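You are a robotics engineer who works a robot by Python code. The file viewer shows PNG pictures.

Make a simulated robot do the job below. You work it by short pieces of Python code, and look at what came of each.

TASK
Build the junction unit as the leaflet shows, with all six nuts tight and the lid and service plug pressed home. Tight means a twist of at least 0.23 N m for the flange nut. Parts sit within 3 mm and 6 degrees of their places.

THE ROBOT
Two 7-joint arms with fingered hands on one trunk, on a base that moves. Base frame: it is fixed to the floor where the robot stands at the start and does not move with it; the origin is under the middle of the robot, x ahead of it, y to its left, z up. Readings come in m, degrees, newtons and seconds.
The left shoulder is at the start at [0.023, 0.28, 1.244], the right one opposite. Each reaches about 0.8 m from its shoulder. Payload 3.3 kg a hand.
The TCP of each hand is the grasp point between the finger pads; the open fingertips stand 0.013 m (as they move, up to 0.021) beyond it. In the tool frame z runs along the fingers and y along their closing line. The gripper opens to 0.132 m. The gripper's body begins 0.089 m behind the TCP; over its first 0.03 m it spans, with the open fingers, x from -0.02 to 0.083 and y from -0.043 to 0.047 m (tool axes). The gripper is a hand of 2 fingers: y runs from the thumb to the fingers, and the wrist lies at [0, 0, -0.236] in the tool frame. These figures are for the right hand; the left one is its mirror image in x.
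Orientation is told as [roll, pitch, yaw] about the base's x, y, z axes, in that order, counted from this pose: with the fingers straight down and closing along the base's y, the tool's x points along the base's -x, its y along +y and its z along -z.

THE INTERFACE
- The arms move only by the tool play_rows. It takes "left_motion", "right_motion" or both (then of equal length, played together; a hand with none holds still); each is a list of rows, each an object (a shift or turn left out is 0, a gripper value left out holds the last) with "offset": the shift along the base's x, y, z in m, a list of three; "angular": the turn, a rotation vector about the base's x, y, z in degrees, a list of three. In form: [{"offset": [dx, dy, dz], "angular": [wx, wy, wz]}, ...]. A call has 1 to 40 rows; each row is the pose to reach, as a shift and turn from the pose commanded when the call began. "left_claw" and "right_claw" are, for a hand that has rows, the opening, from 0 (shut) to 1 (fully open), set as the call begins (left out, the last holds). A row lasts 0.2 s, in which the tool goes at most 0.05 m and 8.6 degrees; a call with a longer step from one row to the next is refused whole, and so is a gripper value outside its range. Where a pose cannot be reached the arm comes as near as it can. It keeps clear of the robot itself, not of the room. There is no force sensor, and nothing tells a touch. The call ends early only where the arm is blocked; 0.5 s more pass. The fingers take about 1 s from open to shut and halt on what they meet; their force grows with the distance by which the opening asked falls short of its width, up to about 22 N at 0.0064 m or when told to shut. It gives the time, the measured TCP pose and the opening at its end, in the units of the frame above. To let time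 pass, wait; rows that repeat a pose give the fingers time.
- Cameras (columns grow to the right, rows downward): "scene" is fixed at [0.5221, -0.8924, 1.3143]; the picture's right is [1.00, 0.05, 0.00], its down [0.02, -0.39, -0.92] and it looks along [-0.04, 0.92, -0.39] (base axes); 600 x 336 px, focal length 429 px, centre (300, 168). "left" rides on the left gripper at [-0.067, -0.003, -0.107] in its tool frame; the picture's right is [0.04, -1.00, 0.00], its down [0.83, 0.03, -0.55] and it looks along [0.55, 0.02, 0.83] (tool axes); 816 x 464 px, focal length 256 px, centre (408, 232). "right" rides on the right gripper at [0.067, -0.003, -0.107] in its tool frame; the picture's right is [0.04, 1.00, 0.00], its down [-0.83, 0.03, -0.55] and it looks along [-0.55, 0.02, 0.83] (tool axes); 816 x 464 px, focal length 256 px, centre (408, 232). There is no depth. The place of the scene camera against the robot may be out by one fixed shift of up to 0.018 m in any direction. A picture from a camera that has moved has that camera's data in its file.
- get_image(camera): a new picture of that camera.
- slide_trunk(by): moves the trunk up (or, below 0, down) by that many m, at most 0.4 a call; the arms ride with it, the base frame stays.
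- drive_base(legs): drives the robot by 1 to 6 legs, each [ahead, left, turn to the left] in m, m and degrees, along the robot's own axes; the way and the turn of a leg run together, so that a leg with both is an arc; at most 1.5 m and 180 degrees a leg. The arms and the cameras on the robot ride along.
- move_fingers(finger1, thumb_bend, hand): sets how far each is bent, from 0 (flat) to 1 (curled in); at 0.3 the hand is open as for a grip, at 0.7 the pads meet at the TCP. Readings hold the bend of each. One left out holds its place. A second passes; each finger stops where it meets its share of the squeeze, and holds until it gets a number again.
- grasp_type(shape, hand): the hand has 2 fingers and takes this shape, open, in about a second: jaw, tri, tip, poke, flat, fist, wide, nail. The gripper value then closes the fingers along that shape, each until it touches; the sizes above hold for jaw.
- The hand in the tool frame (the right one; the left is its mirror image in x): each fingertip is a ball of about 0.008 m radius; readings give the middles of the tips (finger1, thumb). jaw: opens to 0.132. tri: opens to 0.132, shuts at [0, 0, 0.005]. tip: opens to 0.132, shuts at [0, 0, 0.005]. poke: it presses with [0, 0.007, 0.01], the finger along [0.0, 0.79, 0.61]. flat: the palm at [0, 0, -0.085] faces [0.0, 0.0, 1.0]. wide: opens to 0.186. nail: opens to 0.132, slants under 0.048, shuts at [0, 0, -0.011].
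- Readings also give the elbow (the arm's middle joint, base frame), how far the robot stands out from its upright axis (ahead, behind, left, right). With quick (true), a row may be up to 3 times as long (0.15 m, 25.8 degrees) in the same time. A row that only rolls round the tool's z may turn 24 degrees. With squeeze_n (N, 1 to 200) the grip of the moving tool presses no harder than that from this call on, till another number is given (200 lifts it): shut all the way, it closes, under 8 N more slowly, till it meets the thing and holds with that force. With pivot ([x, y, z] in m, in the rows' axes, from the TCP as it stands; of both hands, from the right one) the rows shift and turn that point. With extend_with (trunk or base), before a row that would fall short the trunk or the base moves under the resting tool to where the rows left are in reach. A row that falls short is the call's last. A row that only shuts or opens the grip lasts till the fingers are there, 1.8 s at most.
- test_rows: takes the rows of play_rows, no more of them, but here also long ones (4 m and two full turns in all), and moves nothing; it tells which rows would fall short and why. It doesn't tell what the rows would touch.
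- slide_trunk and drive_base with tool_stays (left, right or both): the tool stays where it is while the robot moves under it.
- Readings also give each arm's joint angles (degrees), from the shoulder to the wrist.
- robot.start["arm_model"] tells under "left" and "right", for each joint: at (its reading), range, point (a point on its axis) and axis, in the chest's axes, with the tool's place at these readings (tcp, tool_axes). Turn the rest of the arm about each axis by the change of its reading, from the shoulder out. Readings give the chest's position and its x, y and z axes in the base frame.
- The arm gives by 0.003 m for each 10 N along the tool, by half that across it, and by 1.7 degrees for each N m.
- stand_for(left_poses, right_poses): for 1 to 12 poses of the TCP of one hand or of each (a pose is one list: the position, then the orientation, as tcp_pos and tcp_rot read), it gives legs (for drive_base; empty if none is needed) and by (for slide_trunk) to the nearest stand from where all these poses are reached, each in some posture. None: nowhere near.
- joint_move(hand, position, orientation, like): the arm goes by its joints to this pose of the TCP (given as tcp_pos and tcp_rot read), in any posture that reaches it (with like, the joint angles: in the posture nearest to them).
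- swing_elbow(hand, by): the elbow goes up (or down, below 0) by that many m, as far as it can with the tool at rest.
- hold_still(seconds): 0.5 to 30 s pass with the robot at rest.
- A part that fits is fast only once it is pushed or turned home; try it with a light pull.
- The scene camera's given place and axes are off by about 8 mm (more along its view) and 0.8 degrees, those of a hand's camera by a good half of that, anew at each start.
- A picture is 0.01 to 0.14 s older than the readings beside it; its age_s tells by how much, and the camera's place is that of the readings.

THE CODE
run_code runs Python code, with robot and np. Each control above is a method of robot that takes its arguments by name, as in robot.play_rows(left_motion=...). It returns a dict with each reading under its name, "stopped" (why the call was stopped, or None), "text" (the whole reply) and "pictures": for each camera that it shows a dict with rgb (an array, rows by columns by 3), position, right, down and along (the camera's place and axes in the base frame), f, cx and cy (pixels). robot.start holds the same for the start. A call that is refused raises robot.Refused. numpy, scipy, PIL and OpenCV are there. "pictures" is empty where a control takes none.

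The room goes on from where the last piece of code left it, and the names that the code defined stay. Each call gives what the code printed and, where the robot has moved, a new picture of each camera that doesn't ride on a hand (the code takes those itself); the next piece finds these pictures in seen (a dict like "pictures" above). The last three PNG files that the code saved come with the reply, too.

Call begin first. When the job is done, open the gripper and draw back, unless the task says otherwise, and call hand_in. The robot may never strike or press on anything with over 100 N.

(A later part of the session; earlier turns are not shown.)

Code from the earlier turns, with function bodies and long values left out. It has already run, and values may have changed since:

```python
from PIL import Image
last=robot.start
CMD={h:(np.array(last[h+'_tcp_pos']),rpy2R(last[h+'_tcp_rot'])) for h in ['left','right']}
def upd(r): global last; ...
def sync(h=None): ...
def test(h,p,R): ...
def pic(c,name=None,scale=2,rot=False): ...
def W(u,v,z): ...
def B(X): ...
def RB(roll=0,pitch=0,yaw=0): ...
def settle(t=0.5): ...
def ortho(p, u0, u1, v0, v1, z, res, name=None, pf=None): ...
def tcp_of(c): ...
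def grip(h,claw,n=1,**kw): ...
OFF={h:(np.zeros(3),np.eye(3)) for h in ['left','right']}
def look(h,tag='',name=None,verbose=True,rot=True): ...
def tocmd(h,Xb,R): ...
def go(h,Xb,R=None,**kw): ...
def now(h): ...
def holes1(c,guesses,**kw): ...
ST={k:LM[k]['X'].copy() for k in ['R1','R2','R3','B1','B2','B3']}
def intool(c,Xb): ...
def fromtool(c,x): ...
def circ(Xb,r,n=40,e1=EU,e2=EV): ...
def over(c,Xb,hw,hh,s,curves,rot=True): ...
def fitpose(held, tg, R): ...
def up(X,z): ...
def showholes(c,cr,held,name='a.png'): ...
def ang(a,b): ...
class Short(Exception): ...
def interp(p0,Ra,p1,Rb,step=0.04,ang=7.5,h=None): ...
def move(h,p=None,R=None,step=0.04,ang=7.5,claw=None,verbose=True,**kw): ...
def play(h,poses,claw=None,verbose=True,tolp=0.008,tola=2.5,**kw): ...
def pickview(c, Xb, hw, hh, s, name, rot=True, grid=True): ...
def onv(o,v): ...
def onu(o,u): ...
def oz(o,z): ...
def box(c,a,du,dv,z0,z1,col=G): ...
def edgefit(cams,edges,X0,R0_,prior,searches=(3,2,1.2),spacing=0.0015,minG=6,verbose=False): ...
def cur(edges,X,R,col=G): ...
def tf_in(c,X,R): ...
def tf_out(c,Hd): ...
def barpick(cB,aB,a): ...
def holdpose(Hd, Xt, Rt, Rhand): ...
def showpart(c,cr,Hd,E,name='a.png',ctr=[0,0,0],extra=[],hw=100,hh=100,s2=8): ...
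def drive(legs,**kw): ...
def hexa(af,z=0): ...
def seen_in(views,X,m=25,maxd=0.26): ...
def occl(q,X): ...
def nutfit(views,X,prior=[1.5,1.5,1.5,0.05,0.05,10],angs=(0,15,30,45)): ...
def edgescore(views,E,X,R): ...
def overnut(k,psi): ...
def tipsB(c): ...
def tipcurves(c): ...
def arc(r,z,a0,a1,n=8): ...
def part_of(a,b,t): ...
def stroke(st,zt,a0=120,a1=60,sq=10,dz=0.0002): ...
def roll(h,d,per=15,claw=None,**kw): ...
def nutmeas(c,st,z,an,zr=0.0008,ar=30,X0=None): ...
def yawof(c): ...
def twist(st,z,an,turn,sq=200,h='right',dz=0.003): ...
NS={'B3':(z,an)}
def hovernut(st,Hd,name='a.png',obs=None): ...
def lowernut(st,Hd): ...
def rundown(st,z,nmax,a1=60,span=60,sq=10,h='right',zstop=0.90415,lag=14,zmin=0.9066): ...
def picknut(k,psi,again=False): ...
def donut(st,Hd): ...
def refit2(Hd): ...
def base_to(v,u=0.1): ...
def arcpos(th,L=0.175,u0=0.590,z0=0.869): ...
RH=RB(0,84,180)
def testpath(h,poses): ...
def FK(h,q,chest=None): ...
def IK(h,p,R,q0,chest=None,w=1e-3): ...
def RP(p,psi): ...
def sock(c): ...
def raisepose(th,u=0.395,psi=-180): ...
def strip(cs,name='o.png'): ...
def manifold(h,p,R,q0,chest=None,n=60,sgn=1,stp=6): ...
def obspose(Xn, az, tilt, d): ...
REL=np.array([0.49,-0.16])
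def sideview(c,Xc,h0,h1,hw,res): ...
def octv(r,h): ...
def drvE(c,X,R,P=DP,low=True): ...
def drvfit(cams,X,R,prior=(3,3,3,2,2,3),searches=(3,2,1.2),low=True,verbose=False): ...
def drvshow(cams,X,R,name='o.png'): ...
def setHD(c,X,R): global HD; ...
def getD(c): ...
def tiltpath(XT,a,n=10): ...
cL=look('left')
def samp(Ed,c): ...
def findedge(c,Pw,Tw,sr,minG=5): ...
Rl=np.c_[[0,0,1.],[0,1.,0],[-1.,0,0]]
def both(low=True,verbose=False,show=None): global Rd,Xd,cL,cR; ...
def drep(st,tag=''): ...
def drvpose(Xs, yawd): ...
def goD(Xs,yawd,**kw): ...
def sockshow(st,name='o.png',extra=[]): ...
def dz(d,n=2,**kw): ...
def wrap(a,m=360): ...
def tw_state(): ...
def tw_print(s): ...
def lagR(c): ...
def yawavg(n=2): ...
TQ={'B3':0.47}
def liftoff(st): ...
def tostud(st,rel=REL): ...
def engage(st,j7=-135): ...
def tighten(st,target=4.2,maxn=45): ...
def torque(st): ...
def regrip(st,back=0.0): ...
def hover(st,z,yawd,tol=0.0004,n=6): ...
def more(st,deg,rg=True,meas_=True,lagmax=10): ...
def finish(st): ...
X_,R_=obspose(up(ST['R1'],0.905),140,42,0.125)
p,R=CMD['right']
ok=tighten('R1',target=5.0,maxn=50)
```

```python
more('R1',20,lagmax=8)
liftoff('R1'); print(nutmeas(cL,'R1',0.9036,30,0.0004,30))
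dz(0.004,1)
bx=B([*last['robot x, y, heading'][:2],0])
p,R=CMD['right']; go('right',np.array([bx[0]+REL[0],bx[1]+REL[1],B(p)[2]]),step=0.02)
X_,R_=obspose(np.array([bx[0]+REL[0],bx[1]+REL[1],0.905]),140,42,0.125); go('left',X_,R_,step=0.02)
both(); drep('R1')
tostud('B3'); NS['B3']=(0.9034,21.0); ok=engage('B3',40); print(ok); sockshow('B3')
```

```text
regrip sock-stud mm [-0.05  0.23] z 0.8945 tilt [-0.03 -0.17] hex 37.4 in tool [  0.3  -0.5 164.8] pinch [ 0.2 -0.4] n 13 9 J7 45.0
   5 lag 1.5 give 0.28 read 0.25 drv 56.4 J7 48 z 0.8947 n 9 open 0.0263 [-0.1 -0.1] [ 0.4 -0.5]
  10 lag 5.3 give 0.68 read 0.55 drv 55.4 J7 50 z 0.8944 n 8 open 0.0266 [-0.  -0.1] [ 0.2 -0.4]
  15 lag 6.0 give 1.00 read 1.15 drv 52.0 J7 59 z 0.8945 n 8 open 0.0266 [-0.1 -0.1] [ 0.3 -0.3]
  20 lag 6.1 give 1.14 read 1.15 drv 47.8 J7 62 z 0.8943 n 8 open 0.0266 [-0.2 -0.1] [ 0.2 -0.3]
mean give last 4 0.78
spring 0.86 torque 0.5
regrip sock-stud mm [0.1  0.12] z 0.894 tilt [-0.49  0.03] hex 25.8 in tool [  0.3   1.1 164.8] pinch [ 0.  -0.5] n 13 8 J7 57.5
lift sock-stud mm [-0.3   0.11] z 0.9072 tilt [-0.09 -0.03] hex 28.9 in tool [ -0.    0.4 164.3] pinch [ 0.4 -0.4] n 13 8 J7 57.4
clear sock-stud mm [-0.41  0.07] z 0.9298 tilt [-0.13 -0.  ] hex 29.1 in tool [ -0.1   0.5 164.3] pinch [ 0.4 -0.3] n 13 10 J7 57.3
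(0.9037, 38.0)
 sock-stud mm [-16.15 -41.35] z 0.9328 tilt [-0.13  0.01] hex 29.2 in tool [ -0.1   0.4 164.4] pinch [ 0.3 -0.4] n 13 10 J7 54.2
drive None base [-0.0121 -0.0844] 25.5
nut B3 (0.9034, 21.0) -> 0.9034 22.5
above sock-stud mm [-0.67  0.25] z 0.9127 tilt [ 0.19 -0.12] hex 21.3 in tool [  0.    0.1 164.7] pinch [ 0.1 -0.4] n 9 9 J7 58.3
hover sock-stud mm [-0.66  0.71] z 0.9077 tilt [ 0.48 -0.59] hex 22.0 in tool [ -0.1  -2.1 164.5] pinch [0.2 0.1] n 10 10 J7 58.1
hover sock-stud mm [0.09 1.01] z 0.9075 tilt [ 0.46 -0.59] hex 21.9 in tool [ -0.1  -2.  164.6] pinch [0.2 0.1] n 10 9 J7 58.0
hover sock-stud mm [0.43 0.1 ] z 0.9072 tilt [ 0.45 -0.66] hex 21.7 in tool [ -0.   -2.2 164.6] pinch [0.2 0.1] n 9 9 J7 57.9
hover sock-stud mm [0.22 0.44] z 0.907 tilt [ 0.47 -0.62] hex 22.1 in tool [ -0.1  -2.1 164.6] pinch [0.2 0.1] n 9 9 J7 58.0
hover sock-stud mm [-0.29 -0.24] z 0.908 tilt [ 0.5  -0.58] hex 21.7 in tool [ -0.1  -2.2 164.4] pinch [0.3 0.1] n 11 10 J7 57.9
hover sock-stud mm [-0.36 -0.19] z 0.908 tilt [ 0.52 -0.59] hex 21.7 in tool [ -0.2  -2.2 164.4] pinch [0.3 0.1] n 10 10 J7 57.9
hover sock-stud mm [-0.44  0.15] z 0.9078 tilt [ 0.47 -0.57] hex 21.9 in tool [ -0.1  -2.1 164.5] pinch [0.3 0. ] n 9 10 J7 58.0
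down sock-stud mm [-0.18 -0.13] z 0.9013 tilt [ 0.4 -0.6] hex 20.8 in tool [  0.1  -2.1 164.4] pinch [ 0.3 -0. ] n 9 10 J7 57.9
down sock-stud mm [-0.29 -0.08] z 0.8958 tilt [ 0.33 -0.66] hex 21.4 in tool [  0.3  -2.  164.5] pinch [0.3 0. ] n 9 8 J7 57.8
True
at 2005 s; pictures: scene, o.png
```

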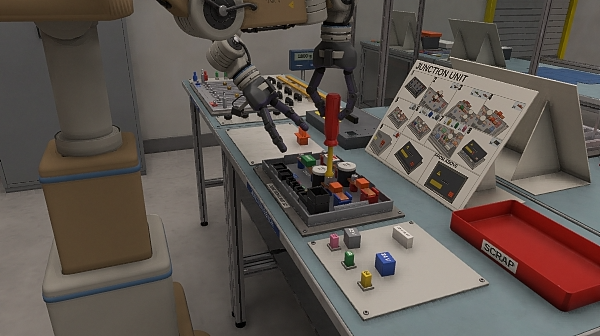

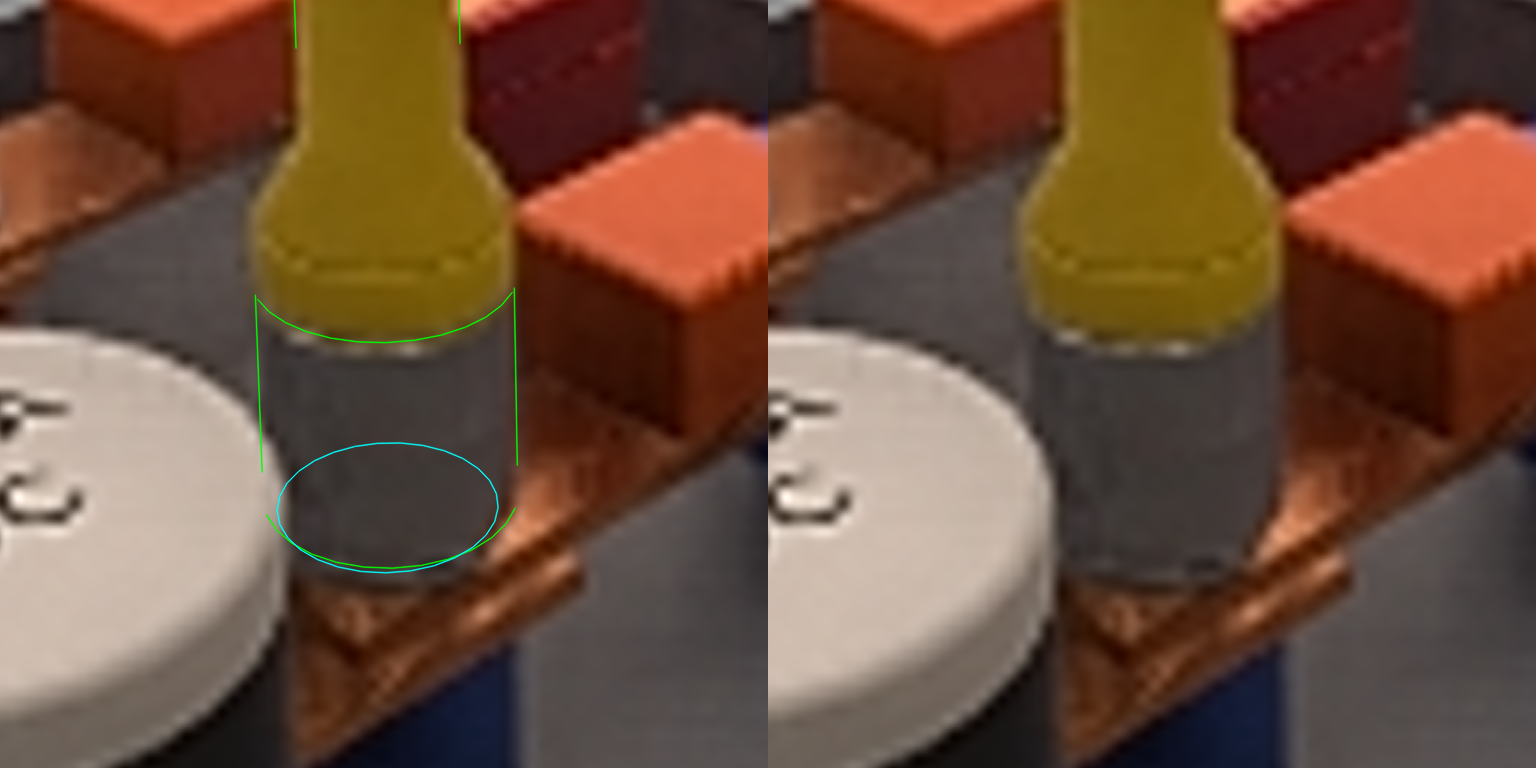

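```python
dz(-0.001,1); grip('right',0.037/0.132); more('B3',40,lagmax=7); liftoff('B3'); print(nutmeas(cL,'B3',0.9034,30,0.0004,30),TQ)
```

```text
regrip sock-stud mm [-0.42  0.23] z 0.8943 tilt [ 0.33 -0.43] hex 22.0 in tool [ -0.1  -0.5 164.3] pinch [0.  0.9] n 10 9 J7 57.0
   5 lag -0.8 give 0.00 read 0.05 drv 39.1 J7 60 z 0.8941 n 9 open 0.0255 [ 0.3 -0.6] [0.  0.9]
  10 lag 2.3 give 0.44 read 0.45 drv 37.6 J7 63 z 0.8941 n 10 open 0.0255 [ 0.1 -0.3] [0.1 0.9]
  15 lag 3.3 give 0.79 read 0.85 drv 33.8 J7 66 z 0.8941 n 10 open 0.0255 [ 0.1 -0.3] [0.1 0.8]
  20 lag 4.0 give 0.71 read 0.85 drv 29.3 J7 69 z 0.8942 n 9 open 0.0255 [ 0.2 -0.3] [0.1 0.8]
  25 lag 5.0 give 0.49 read 0.55 drv 24.8 J7 72 z 0.8942 n 11 open 0.0255 [-0.1 -0.3] [0.2 0.8]
  30 lag 4.7 give 0.79 read 0.85 drv 19.6 J7 75 z 0.8942 n 10 open 0.0255 [-0.1 -0.1] [0.2 0.9]
  35 lag 5.3 give 0.83 read 0.85 drv 15.1 J7 78 z 0.8943 n 11 open 0.0255 [-0.2 -0.4] [0.3 0.8]
  40 lag 5.3 give 0.73 read 0.75 drv 9.8 J7 82 z 0.8941 n 10 open 0.0255 [-0.2 -0.4] [0.1 0.7]
mean give last 4 0.71
spring 0.71 torque 0.42
regrip sock-stud mm [-0.   -0.08] z 0.8943 tilt [-0.06 -0.1 ] hex 50.6 in tool [  0.2  -0.3 166.2] pinch [0.1 0.4] n 10 11 J7 75.8
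lift sock-stud mm [-0.15 -0.12] z 0.9055 tilt [-0.03 -0.1 ] hex 51.0 in tool [  0.1  -0.4 166.3] pinch [0.  0.4] n 9 10 J7 75.9
clear sock-stud mm [ 0.68 -1.3 ] z 0.9281 tilt [-0.06 -0.16] hex 51.4 in tool [  0.1  -0.4 166.5] pinch [-0.1  0.4] n 10 11 J7 76.0
(0.9034, 52.5) {'B3': np.float64(0.42), 'R3': np.float64(0.45), 'R2': np.float64(0.52), 'B2': np.float64(0.67), 'B1': np.float64(0.49), 'R1': np.float64(0.5)}
at 2029 s; pictures: scene
```

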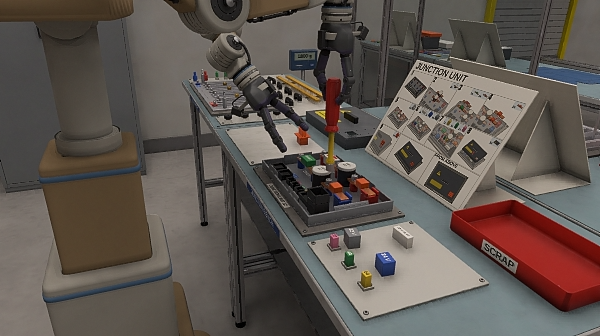

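```python
bx=B([*last['robot x, y, heading'][:2],0])
XLp=np.array([bx[0]+0.36,bx[1]+0.24,1.22]); test('left',W(*XLp),RB(0,0,110))
go('left',B(CMD['left'][0])+[-0.04,0.05,0.06],step=0.03); go('left',XLp,RB(0,0,110),step=0.04)
XR=np.array([bx[0]+0.525,bx[1]-0.315,1.11]); test('right',W(*XR),RB(0,0,180))
go('right',np.array([bx[0]+0.51,bx[1]-0.17,1.108]),RB(0,0,180),step=0.01)
go('right',XR,RB(0,0,180),step=0.02)
drive([[0,-0.274,0],[-0.135,0,0]])
c1=look('right',name='r.png',rot=False); pic('scene','s.png',2);
```

```text
every row is in reach
left fingertips at the last pose, as now bent (base frame): [[0.197, 0.236, 1.215], [0.302, 0.341, 1.216]]
every row is in reach
right fingertips at the last pose, as now bent (base frame): [[0.641, -0.163, 1.105], [0.624, -0.127, 1.106]]
drive None base [-0.1445 -0.3595] 25.8
 look right n 8 B [ 0.3841 -0.6681  1.11  ] rpy [   0.01    0.23 -179.68] off [-1.3 -1.  -0.1] [ 0.09 -0.03 -0.08] open 0.0257 J [48.1, 3.6, -3.3, 57.7, 18.0, -106.0, 72.8]
at 2041 s; pictures: scene, r.png, s.png
```

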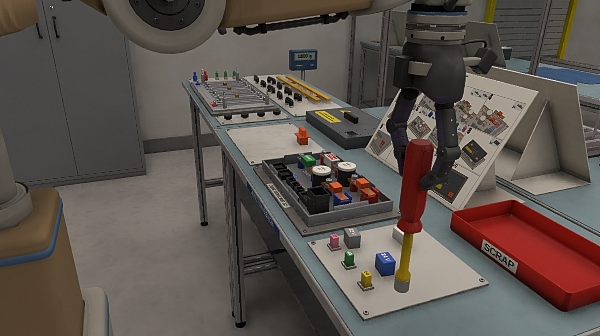

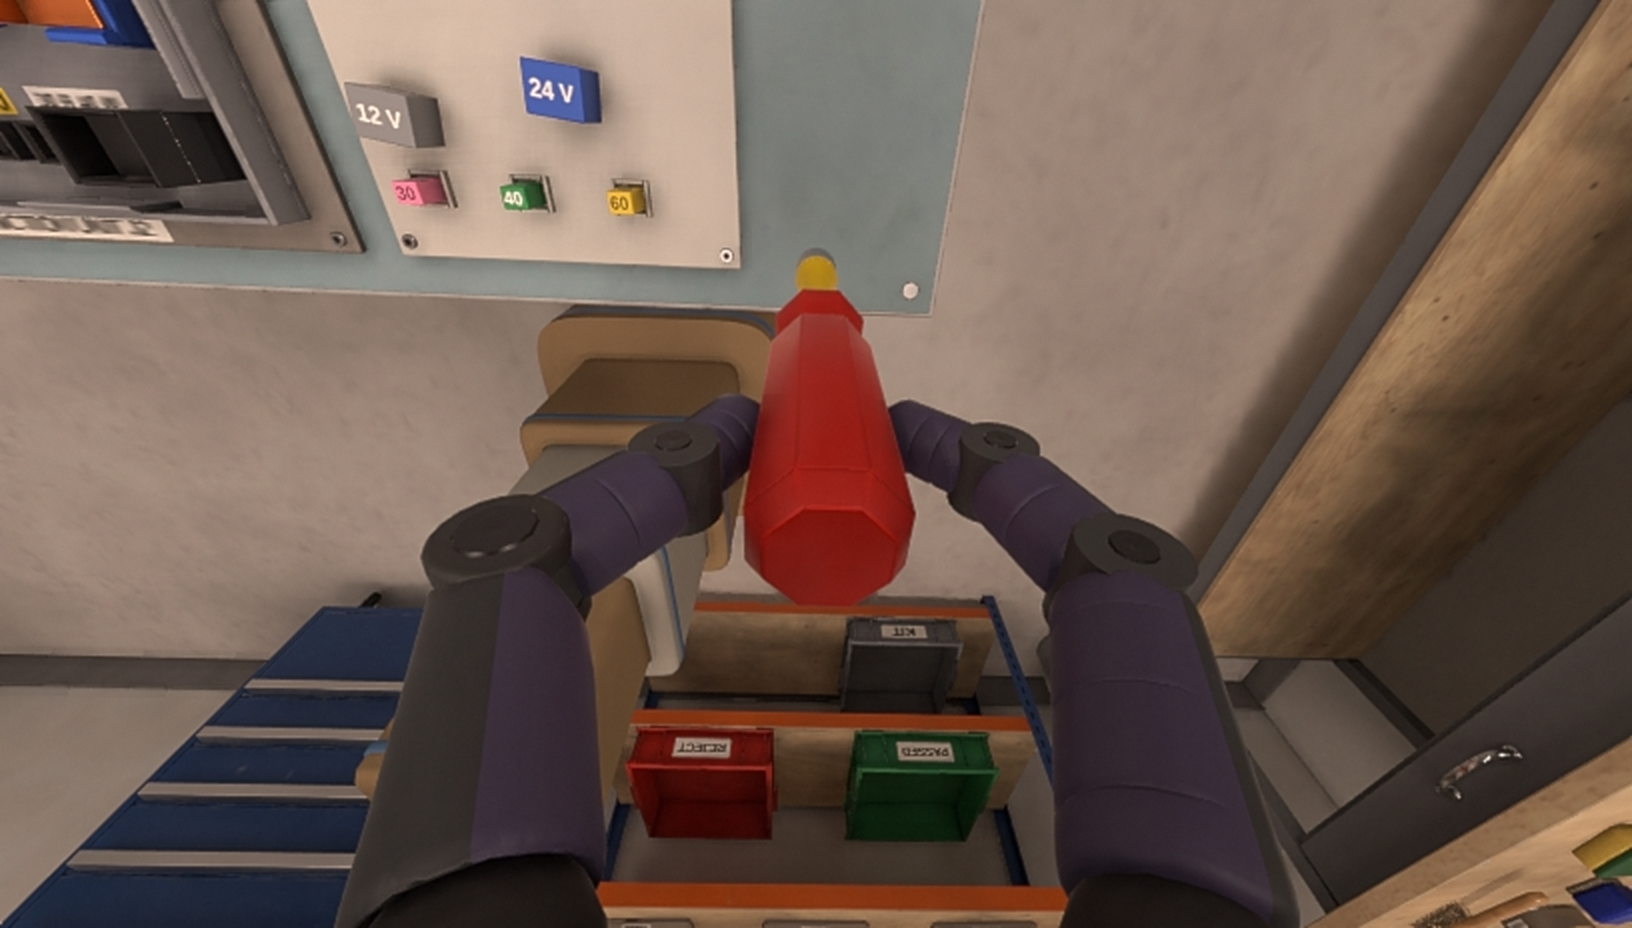

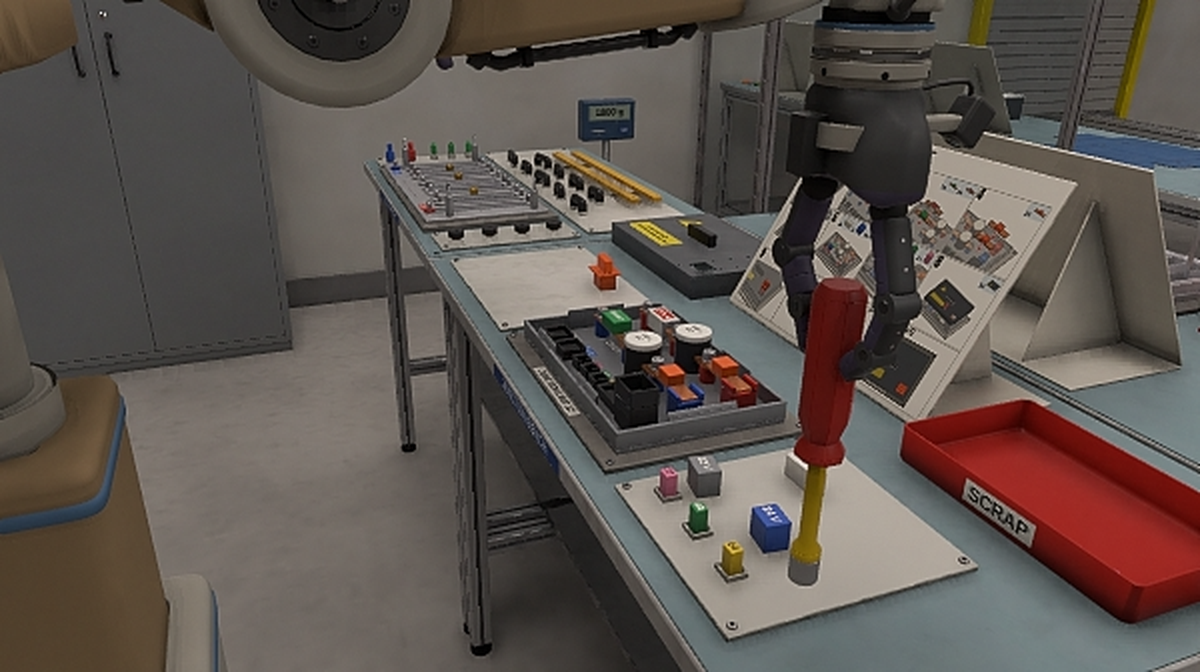

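```python
DVp=-0.675
def laypose(th,u=0.405,cl=0.0):
    z=0.8525+0.0097*np.cos(np.radians(th))+0.166*np.sin(np.radians(th))+cl
    return np.array([u,DVp,z]),RP(90-th,-180)
X1,R1_=laypose(62,0.402,0.015); X0_=B(c1['true'][0])
path=[tocmd('right',X0_+(X1-X0_)*s,RP(28*s,-180)) for s in np.arange(1,11)/10]
testpath('right',path); play('right',path)
r=upd(robot.slide_trunk(by=-0.22,tool_stays='right')); print(r['stopped'],r['right_joint angles'],r['trunk travel left (down, up)'],B(r['right_tcp_pos']),B(r['left_tcp_pos'])); settle(); sync()
for h_ in OFF: OFF[h_]=(np.zeros(3),np.eye(3))
c2=look('right'); strip([c1,c2])
path=[tocmd('right',*laypose(t,0.402+0.01*(62-t)/54,0.008*max(0,(t-40)/22))) for t in np.arange(60,7.9,-2)]
testpath('right',path);
```

```text
every row is in reach
right fingertips at the last pose, as now bent (base frame): [[0.66, -0.459, 1.014], [0.642, -0.423, 1.015]]
right t 2043.1 B [ 0.4014 -0.6749  1.02  ] rpy [   0.1   28.  -179.8] err [-1.9 -0.8  1.3] [ 0.  -0.   0.1] open 0.0257 J [24.5, -5.3, 12.7, 75.3, 14.1, -69.9, 64.2]
None [40.2, 7.0, -3.0, 98.7, 19.9, -110.8, 73.4] [-0.537, 0.224] [ 0.4016 -0.6762  1.0208] [ 0.2132 -0.1173  1.0029]
 look right n 10 B [ 0.4019 -0.6763  1.02  ] rpy [   0.23   27.96 -179.71] off [-0.2 -0.2 -0.3] [-0.12  0.04  0.03] open 0.0257 J [40.2, 7.0, -3.0, 98.6, 19.9, -110.7, 73.3]
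every row is in reach
right fingertips at the last pose, as now bent (base frame): [[0.671, -0.453, 0.884], [0.653, -0.417, 0.884]]
at 2048 s; pictures: scene, o.png
```

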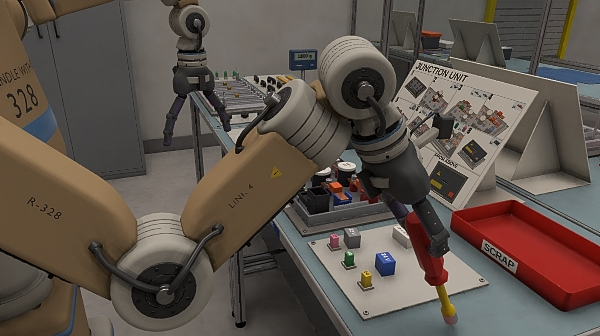

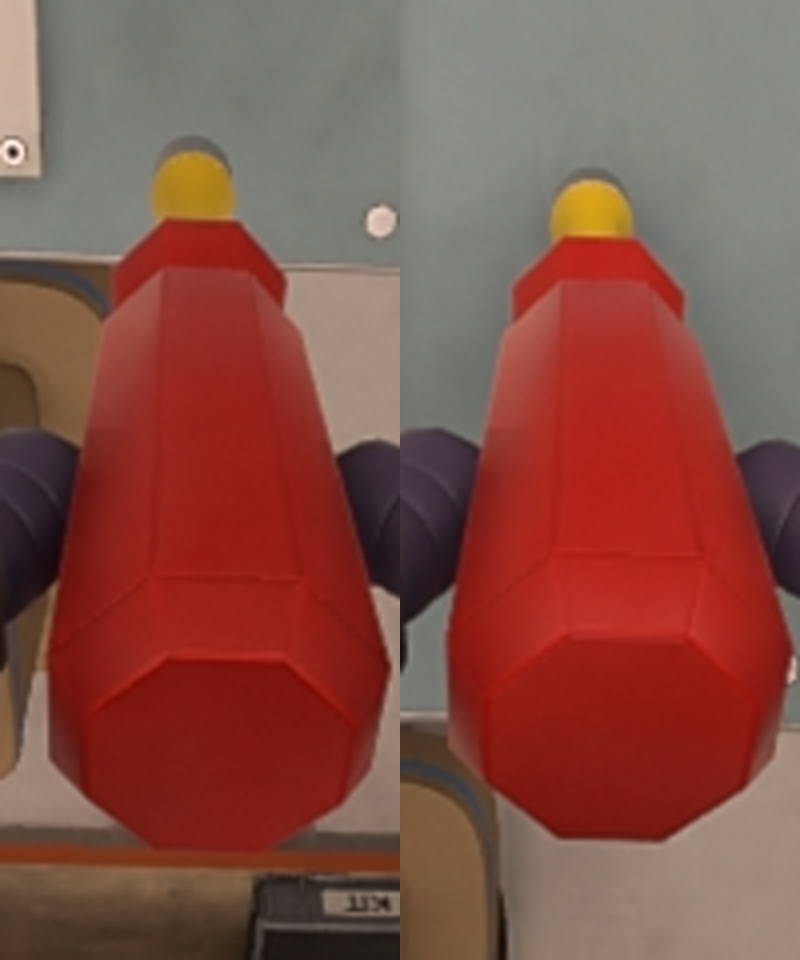

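```python
play('right',path); c1=look('right')
go('right',np.array([0.412,DVp,0.872]),RP(81,-180),step=0.003); c2=look('right')
go('right',np.array([0.412,DVp,0.8672]),RP(81,-180),step=0.002); c3=look('right',name='r.png',rot=False)
X_,R_=drvfit([c3],np.array([0.577,DVp,0.8655]),Rl,prior=(4,3,3,2,2,2),searches=(6,3,2,1.2),verbose=True); print(X_,X_+R_@[0,0,0.2])
Image.fromarray(over(c3,fromtool(c3,[0,0,0.012]),55,115,4,cur(drvE(c3,X_,R_),X_,R_),rot=False)).save('o.png'); pic('scene','s.png',2);
```

```text
right t 2054.2 B [ 0.4113 -0.6755  0.8846] rpy [ -2.  82. 178.] err [-0.9 -0.7 -0.9] [0.2 0.  0. ] open 0.0257 J [2.9, -7.6, 21.8, 85.7, -19.4, -5.8, 81.1]
 look right n 2 B [ 0.4117 -0.6749  0.8857] rpy [ -1.61  82.   178.31] off [-0.5 -0.1  0.2] [ 0.11  0.03 -0.07] open 0.0257 J [2.9, -7.6, 21.8, 85.8, -19.4, -5.9, 81.1]
 look right n 1 B [ 0.4123 -0.6748  0.8716] rpy [ -1.61  80.99 178.28] off [-0.2  0.1 -0.2] [ 0.36  0.04 -0.2 ] open 0.0257 J [3.5, -7.2, 21.7, 83.0, -19.0, -4.8, 80.4]
 look right n 1 B [ 0.412 -0.675  0.868] rpy [   1.3    81.07 -178.62] off [-0.3  0.2  0.6] [ 0.16 -0.04 -0.11] open 0.0257 J [3.7, -6.9, 21.6, 81.6, -19.1, -3.7, 80.0]
 edgefit dx [ 0.98  0.17 -2.73  1.52  1.73  0.14] n 225 / 237 med 0.26
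[ 0.578  -0.6748  0.8628] [ 0.3781 -0.6754  0.8688]
at 2059 s; pictures: scene, r.png, o.png, s.png
```

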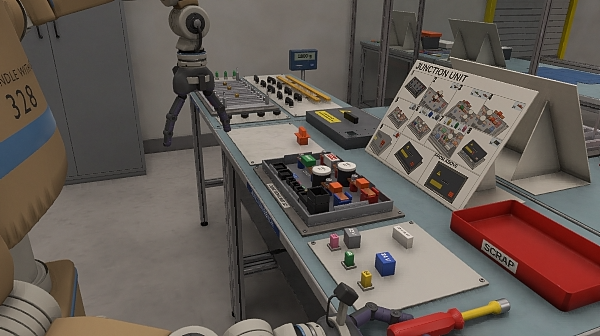

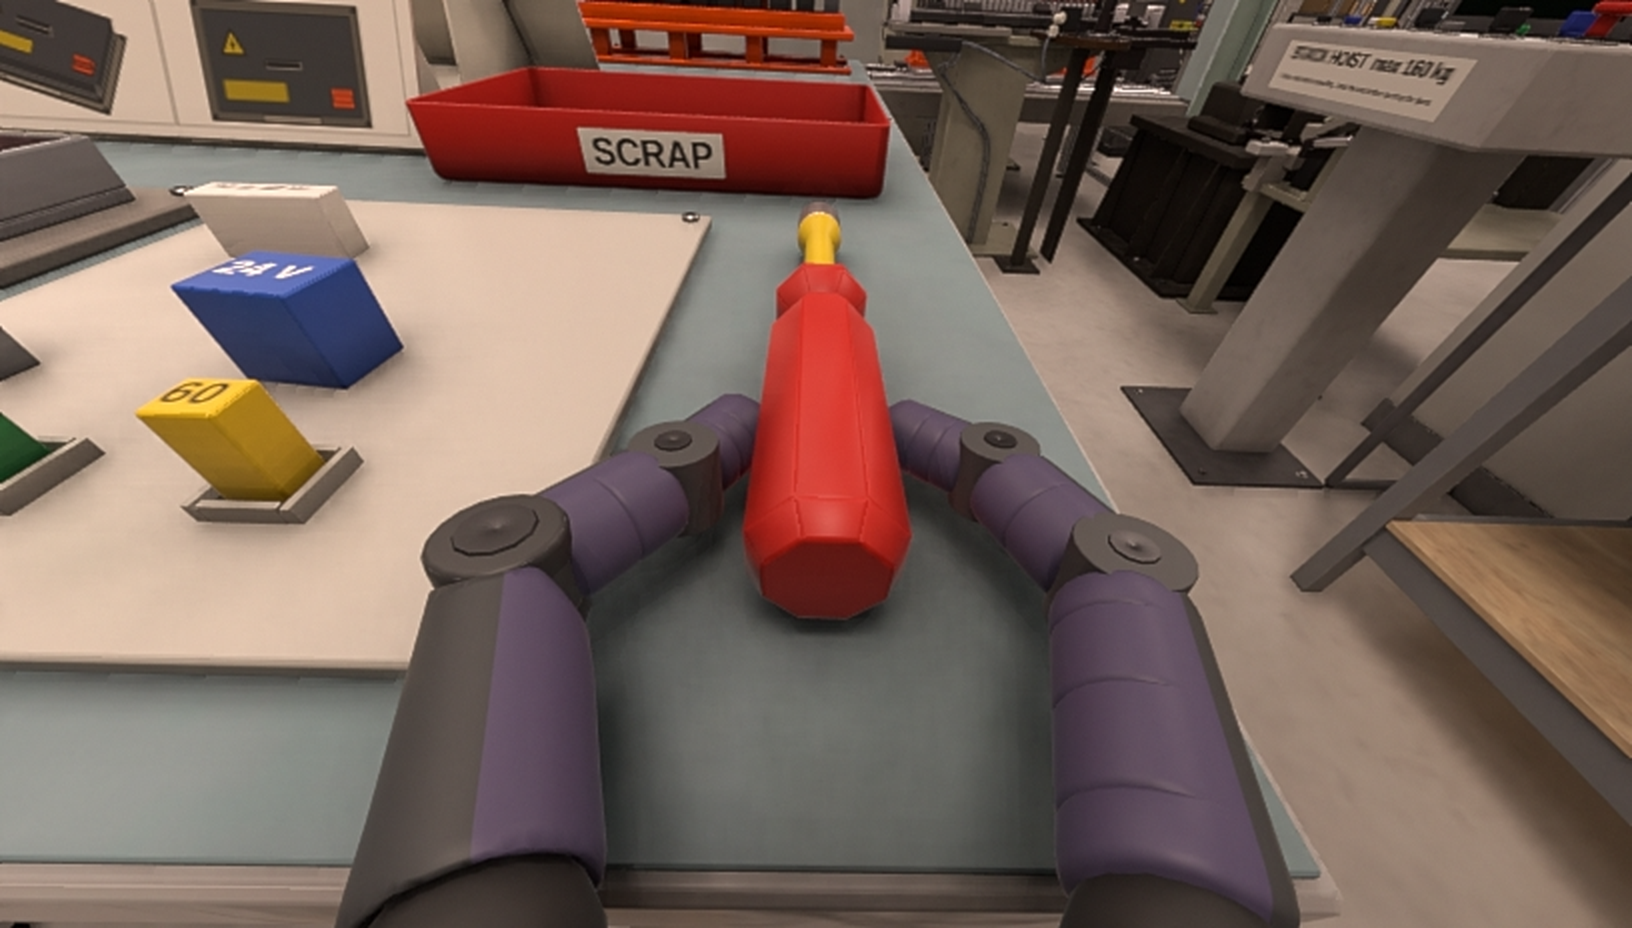

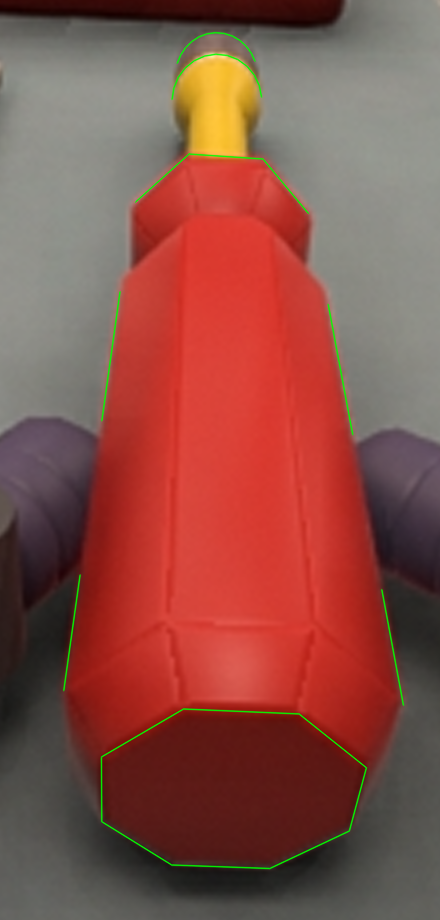

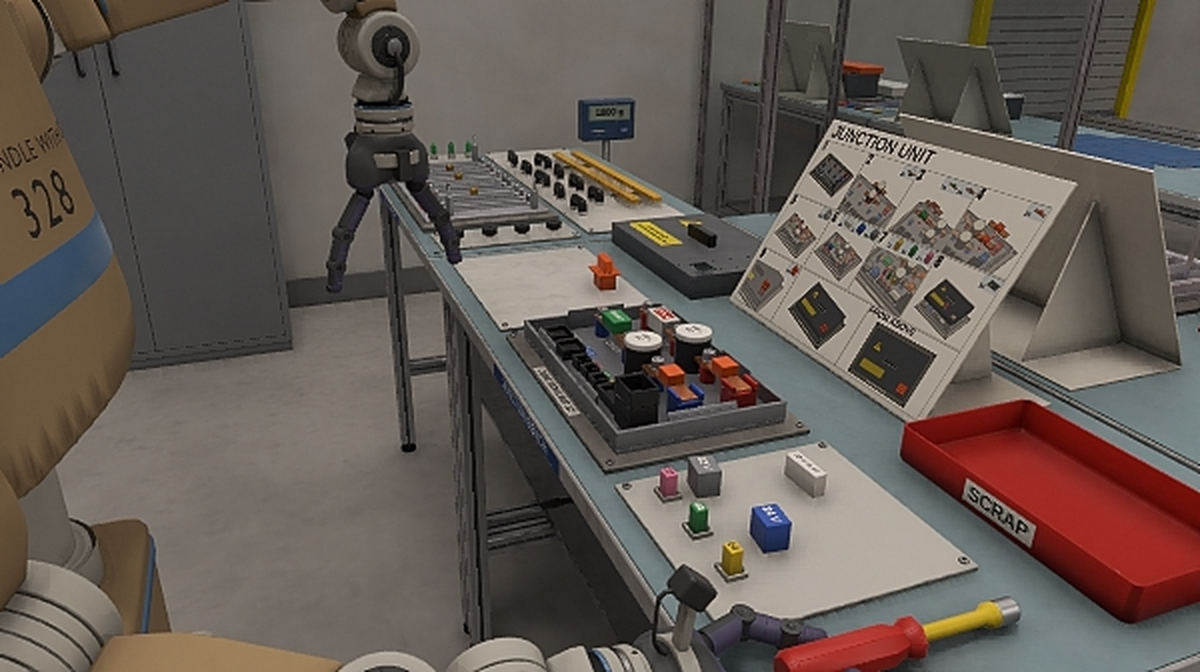

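```python
dz(-0.0012,1); grip('right',0.045/0.132)
go('right',np.array([0.40,DVp,0.91]),RP(81,-180),step=0.008); go('right',np.array([0.34,DVp,0.955]),RH,step=0.02)
c1=look('right',name='r.png',rot=False)
r=upd(robot.swing_elbow(hand='right',by=0.13)); print(r['stopped'],r['right_elbow'],r['right_joint angles']); settle(); sync('right'); OFF['right']=(np.zeros(3),np.eye(3))
Xe=B(CMD['right'][0]); Xs=np.array([0.25,-0.68,1.02])
pb=[(W(*Xe),RP(84,psi)) for psi in np.arange(-160,-59,20)]
pa=[(W(*(Xs+(Xe-Xs)*s)),RP(84*s,-60)) for s in np.arange(13,-1,-1)/14]
testpath('right',pb+pa);
```

```text
look right n 5 B [ 0.3393 -0.6757  0.954 ] rpy [   2.09   83.72 -177.83] off [-1.  -0.6 -0.4] [-0.07  0.24 -0.02] open 0.0461 J [-11.0, -11.1, 23.0, 113.2, -24.1, -15.7, 88.1]
None [0.3325, -0.7834, 1.0753] [25.8, 51.6, -86.7, 109.1, 69.5, -27.3, 126.7]
every row is in reach
right fingertips at the last pose, as now bent (base frame): [[0.532, -0.483, 1.016], [0.496, -0.533, 1.017]]
at 2067 s; pictures: scene, r.png
```

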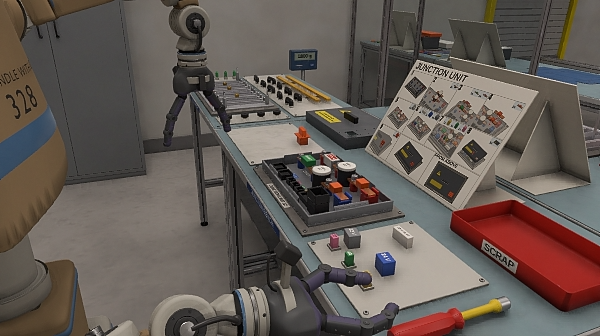

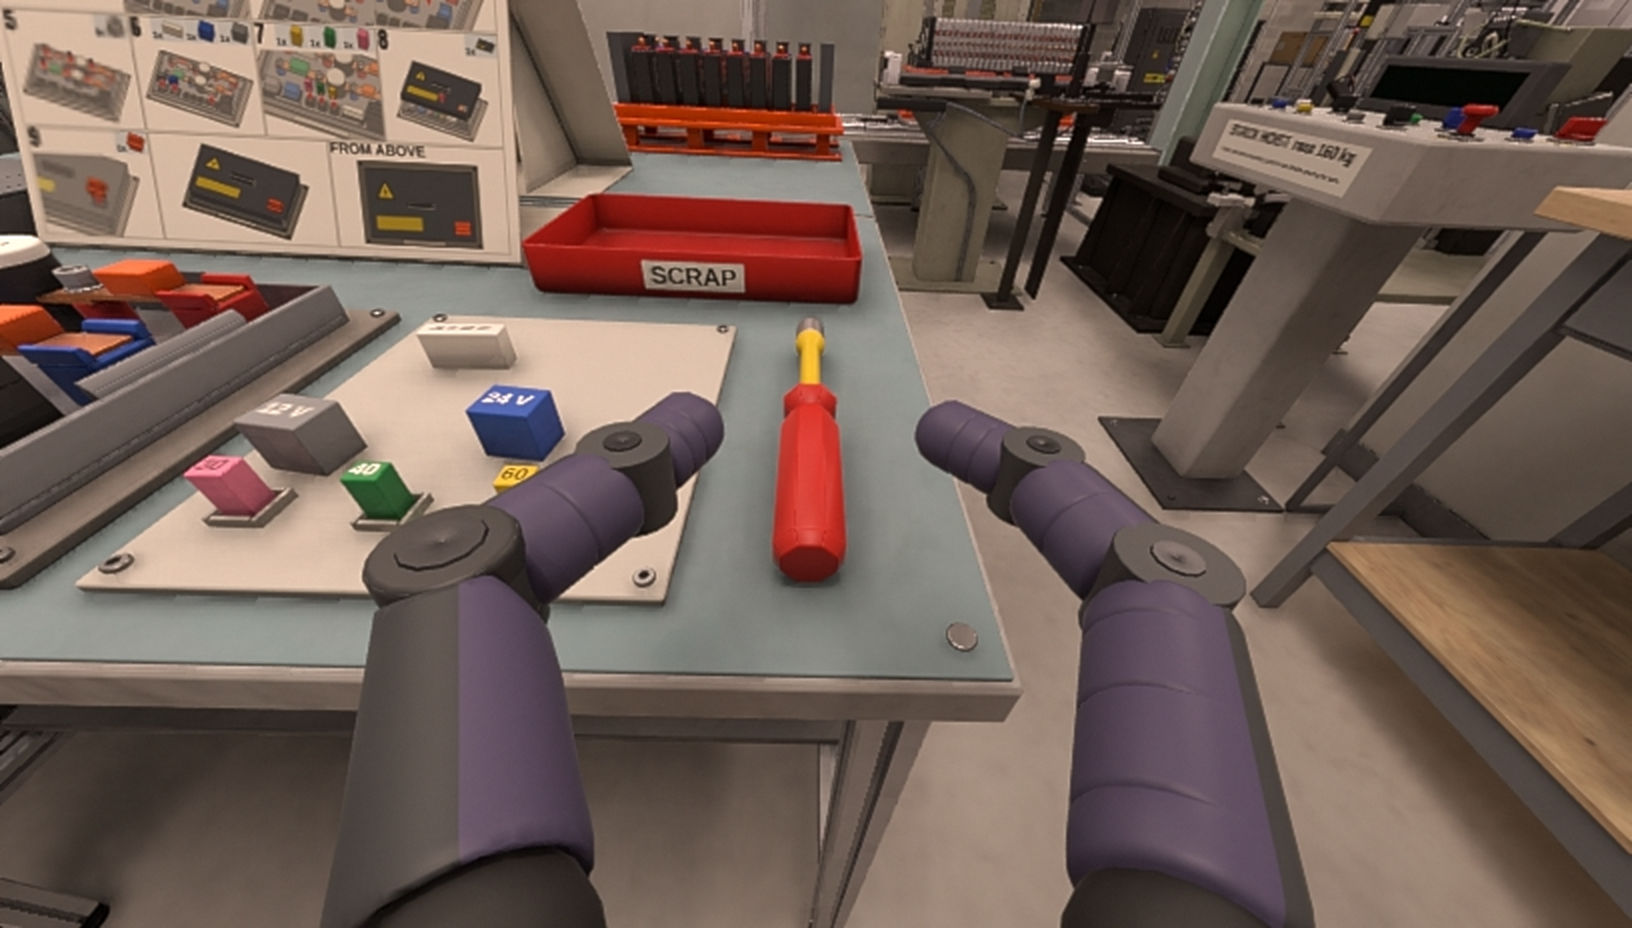

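```python
play('right',pb+pa)
go('right',np.array([0.25,-0.66,1.02]),RB(0,0,0)); print(last['right_joint angles'],last['trunk travel left (down, up)'])
pic('scene','s.png',2);
```

```text
right t 2071.5 B [ 0.2523 -0.6782  1.0206] rpy [ -0.2   0.4 -59.9] err [2.3 1.8 0.6] [0.2 0.4 0.1] open 0.0466 J [119.0, 42.3, -116.5, 103.3, -78.5, 18.6, 118.8]
[123.9, 36.8, -125.1, 105.1, -70.3, 21.7, 64.9] [-0.537, 0.224]
at 2074 s; pictures: scene, s.png
```

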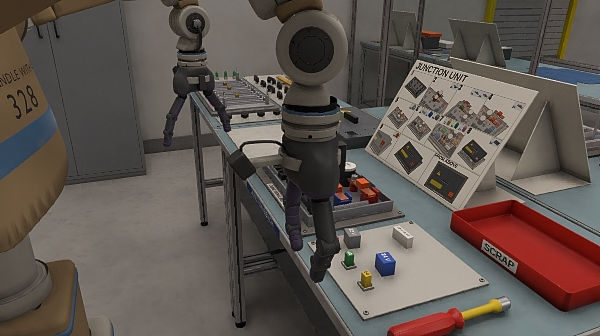

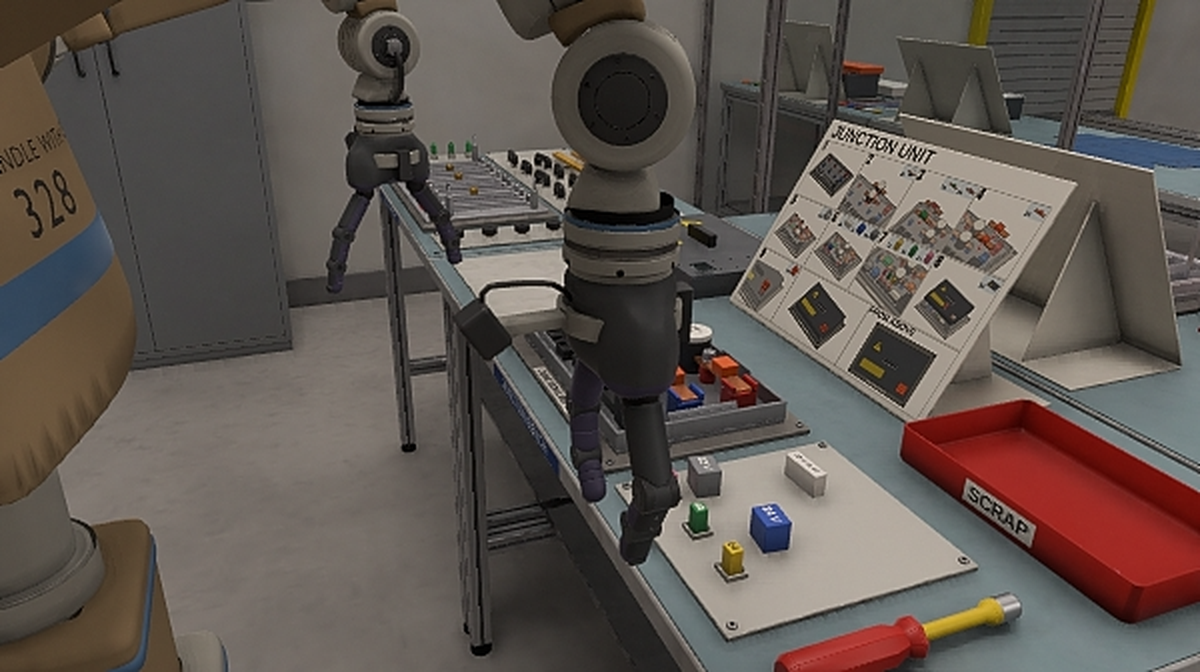

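```python
drive([[0,0.26,0]]); base_to(-0.10,0.085)
SV=[]
for X_,yw in [((0.45,-0.28,0.965),0),((0.45,-0.19,0.965),0),((0.44,-0.10,0.965),0),((0.415,-0.16,0.96),90),((0.415,-0.24,0.965),90)]:
    go('right',np.array(X_),RB(0,0,yw),claw=1.0); SV.append(look('right'))
im=np.vstack([ortho(SV[k],0.375,0.465,-0.36,-0.03,0.876,0.00022) for k in range(3)]); Image.fromarray(im).save('o.png')
Image.fromarray(SV[1]['rgb']).resize((1632,928),Image.LANCZOS).rotate(180).save('r.png')
```

```text
drive None base [-0.1519 -0.0984] 25.8
drive None base [ 0.0876 -0.0961] 25.7
 look right n 23 B [ 0.4519 -0.2807  0.9649] rpy [ 0.09 -0.08 -0.02] off [ 2.1 -0.8 -0.4] [ 0.11 -0.11 -0.09] open 0.1319 J [113.0, 21.8, -118.2, 111.3, -64.4, 12.1, 88.0]
 look right n 17 B [ 0.4491 -0.1902  0.965 ] rpy [-0.08  0.07  0.01] off [ 1.2 -1.1 -0.4] [ 0.03 -0.04 -0.08] open 0.1319 J [110.0, 6.0, -112.8, 100.8, -66.2, 14.9, 94.9]
 look right n 17 B [ 0.4407 -0.0976  0.9656] rpy [-0.1   0.06  0.01] off [1.9 1.3 0.2] [-0.07  0.01 -0.07] open 0.1319 J [108.8, -11.4, -111.3, 84.3, -66.8, 19.9, 97.3]
 look right n 8 B [ 0.4141 -0.1609  0.9605] rpy [-0.02  0.1  89.83] off [1.  0.4 0.8] [-0.17 -0.01 -0.24] open 0.1319 J [118.7, -3.1, -122.6, 107.0, -50.1, 17.3, 19.1]
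 look right n 9 B [ 0.4139 -0.2385  0.9656] rpy [ 0.22 -0.44 90.31] off [-0.1  1.9  1.3] [0.27 0.21 0.07] open 0.1319 J [122.1, 10.6, -127.5, 118.4, -48.8, 13.8, 13.1]
at 2091 s; pictures: scene, o.png, r.png
```

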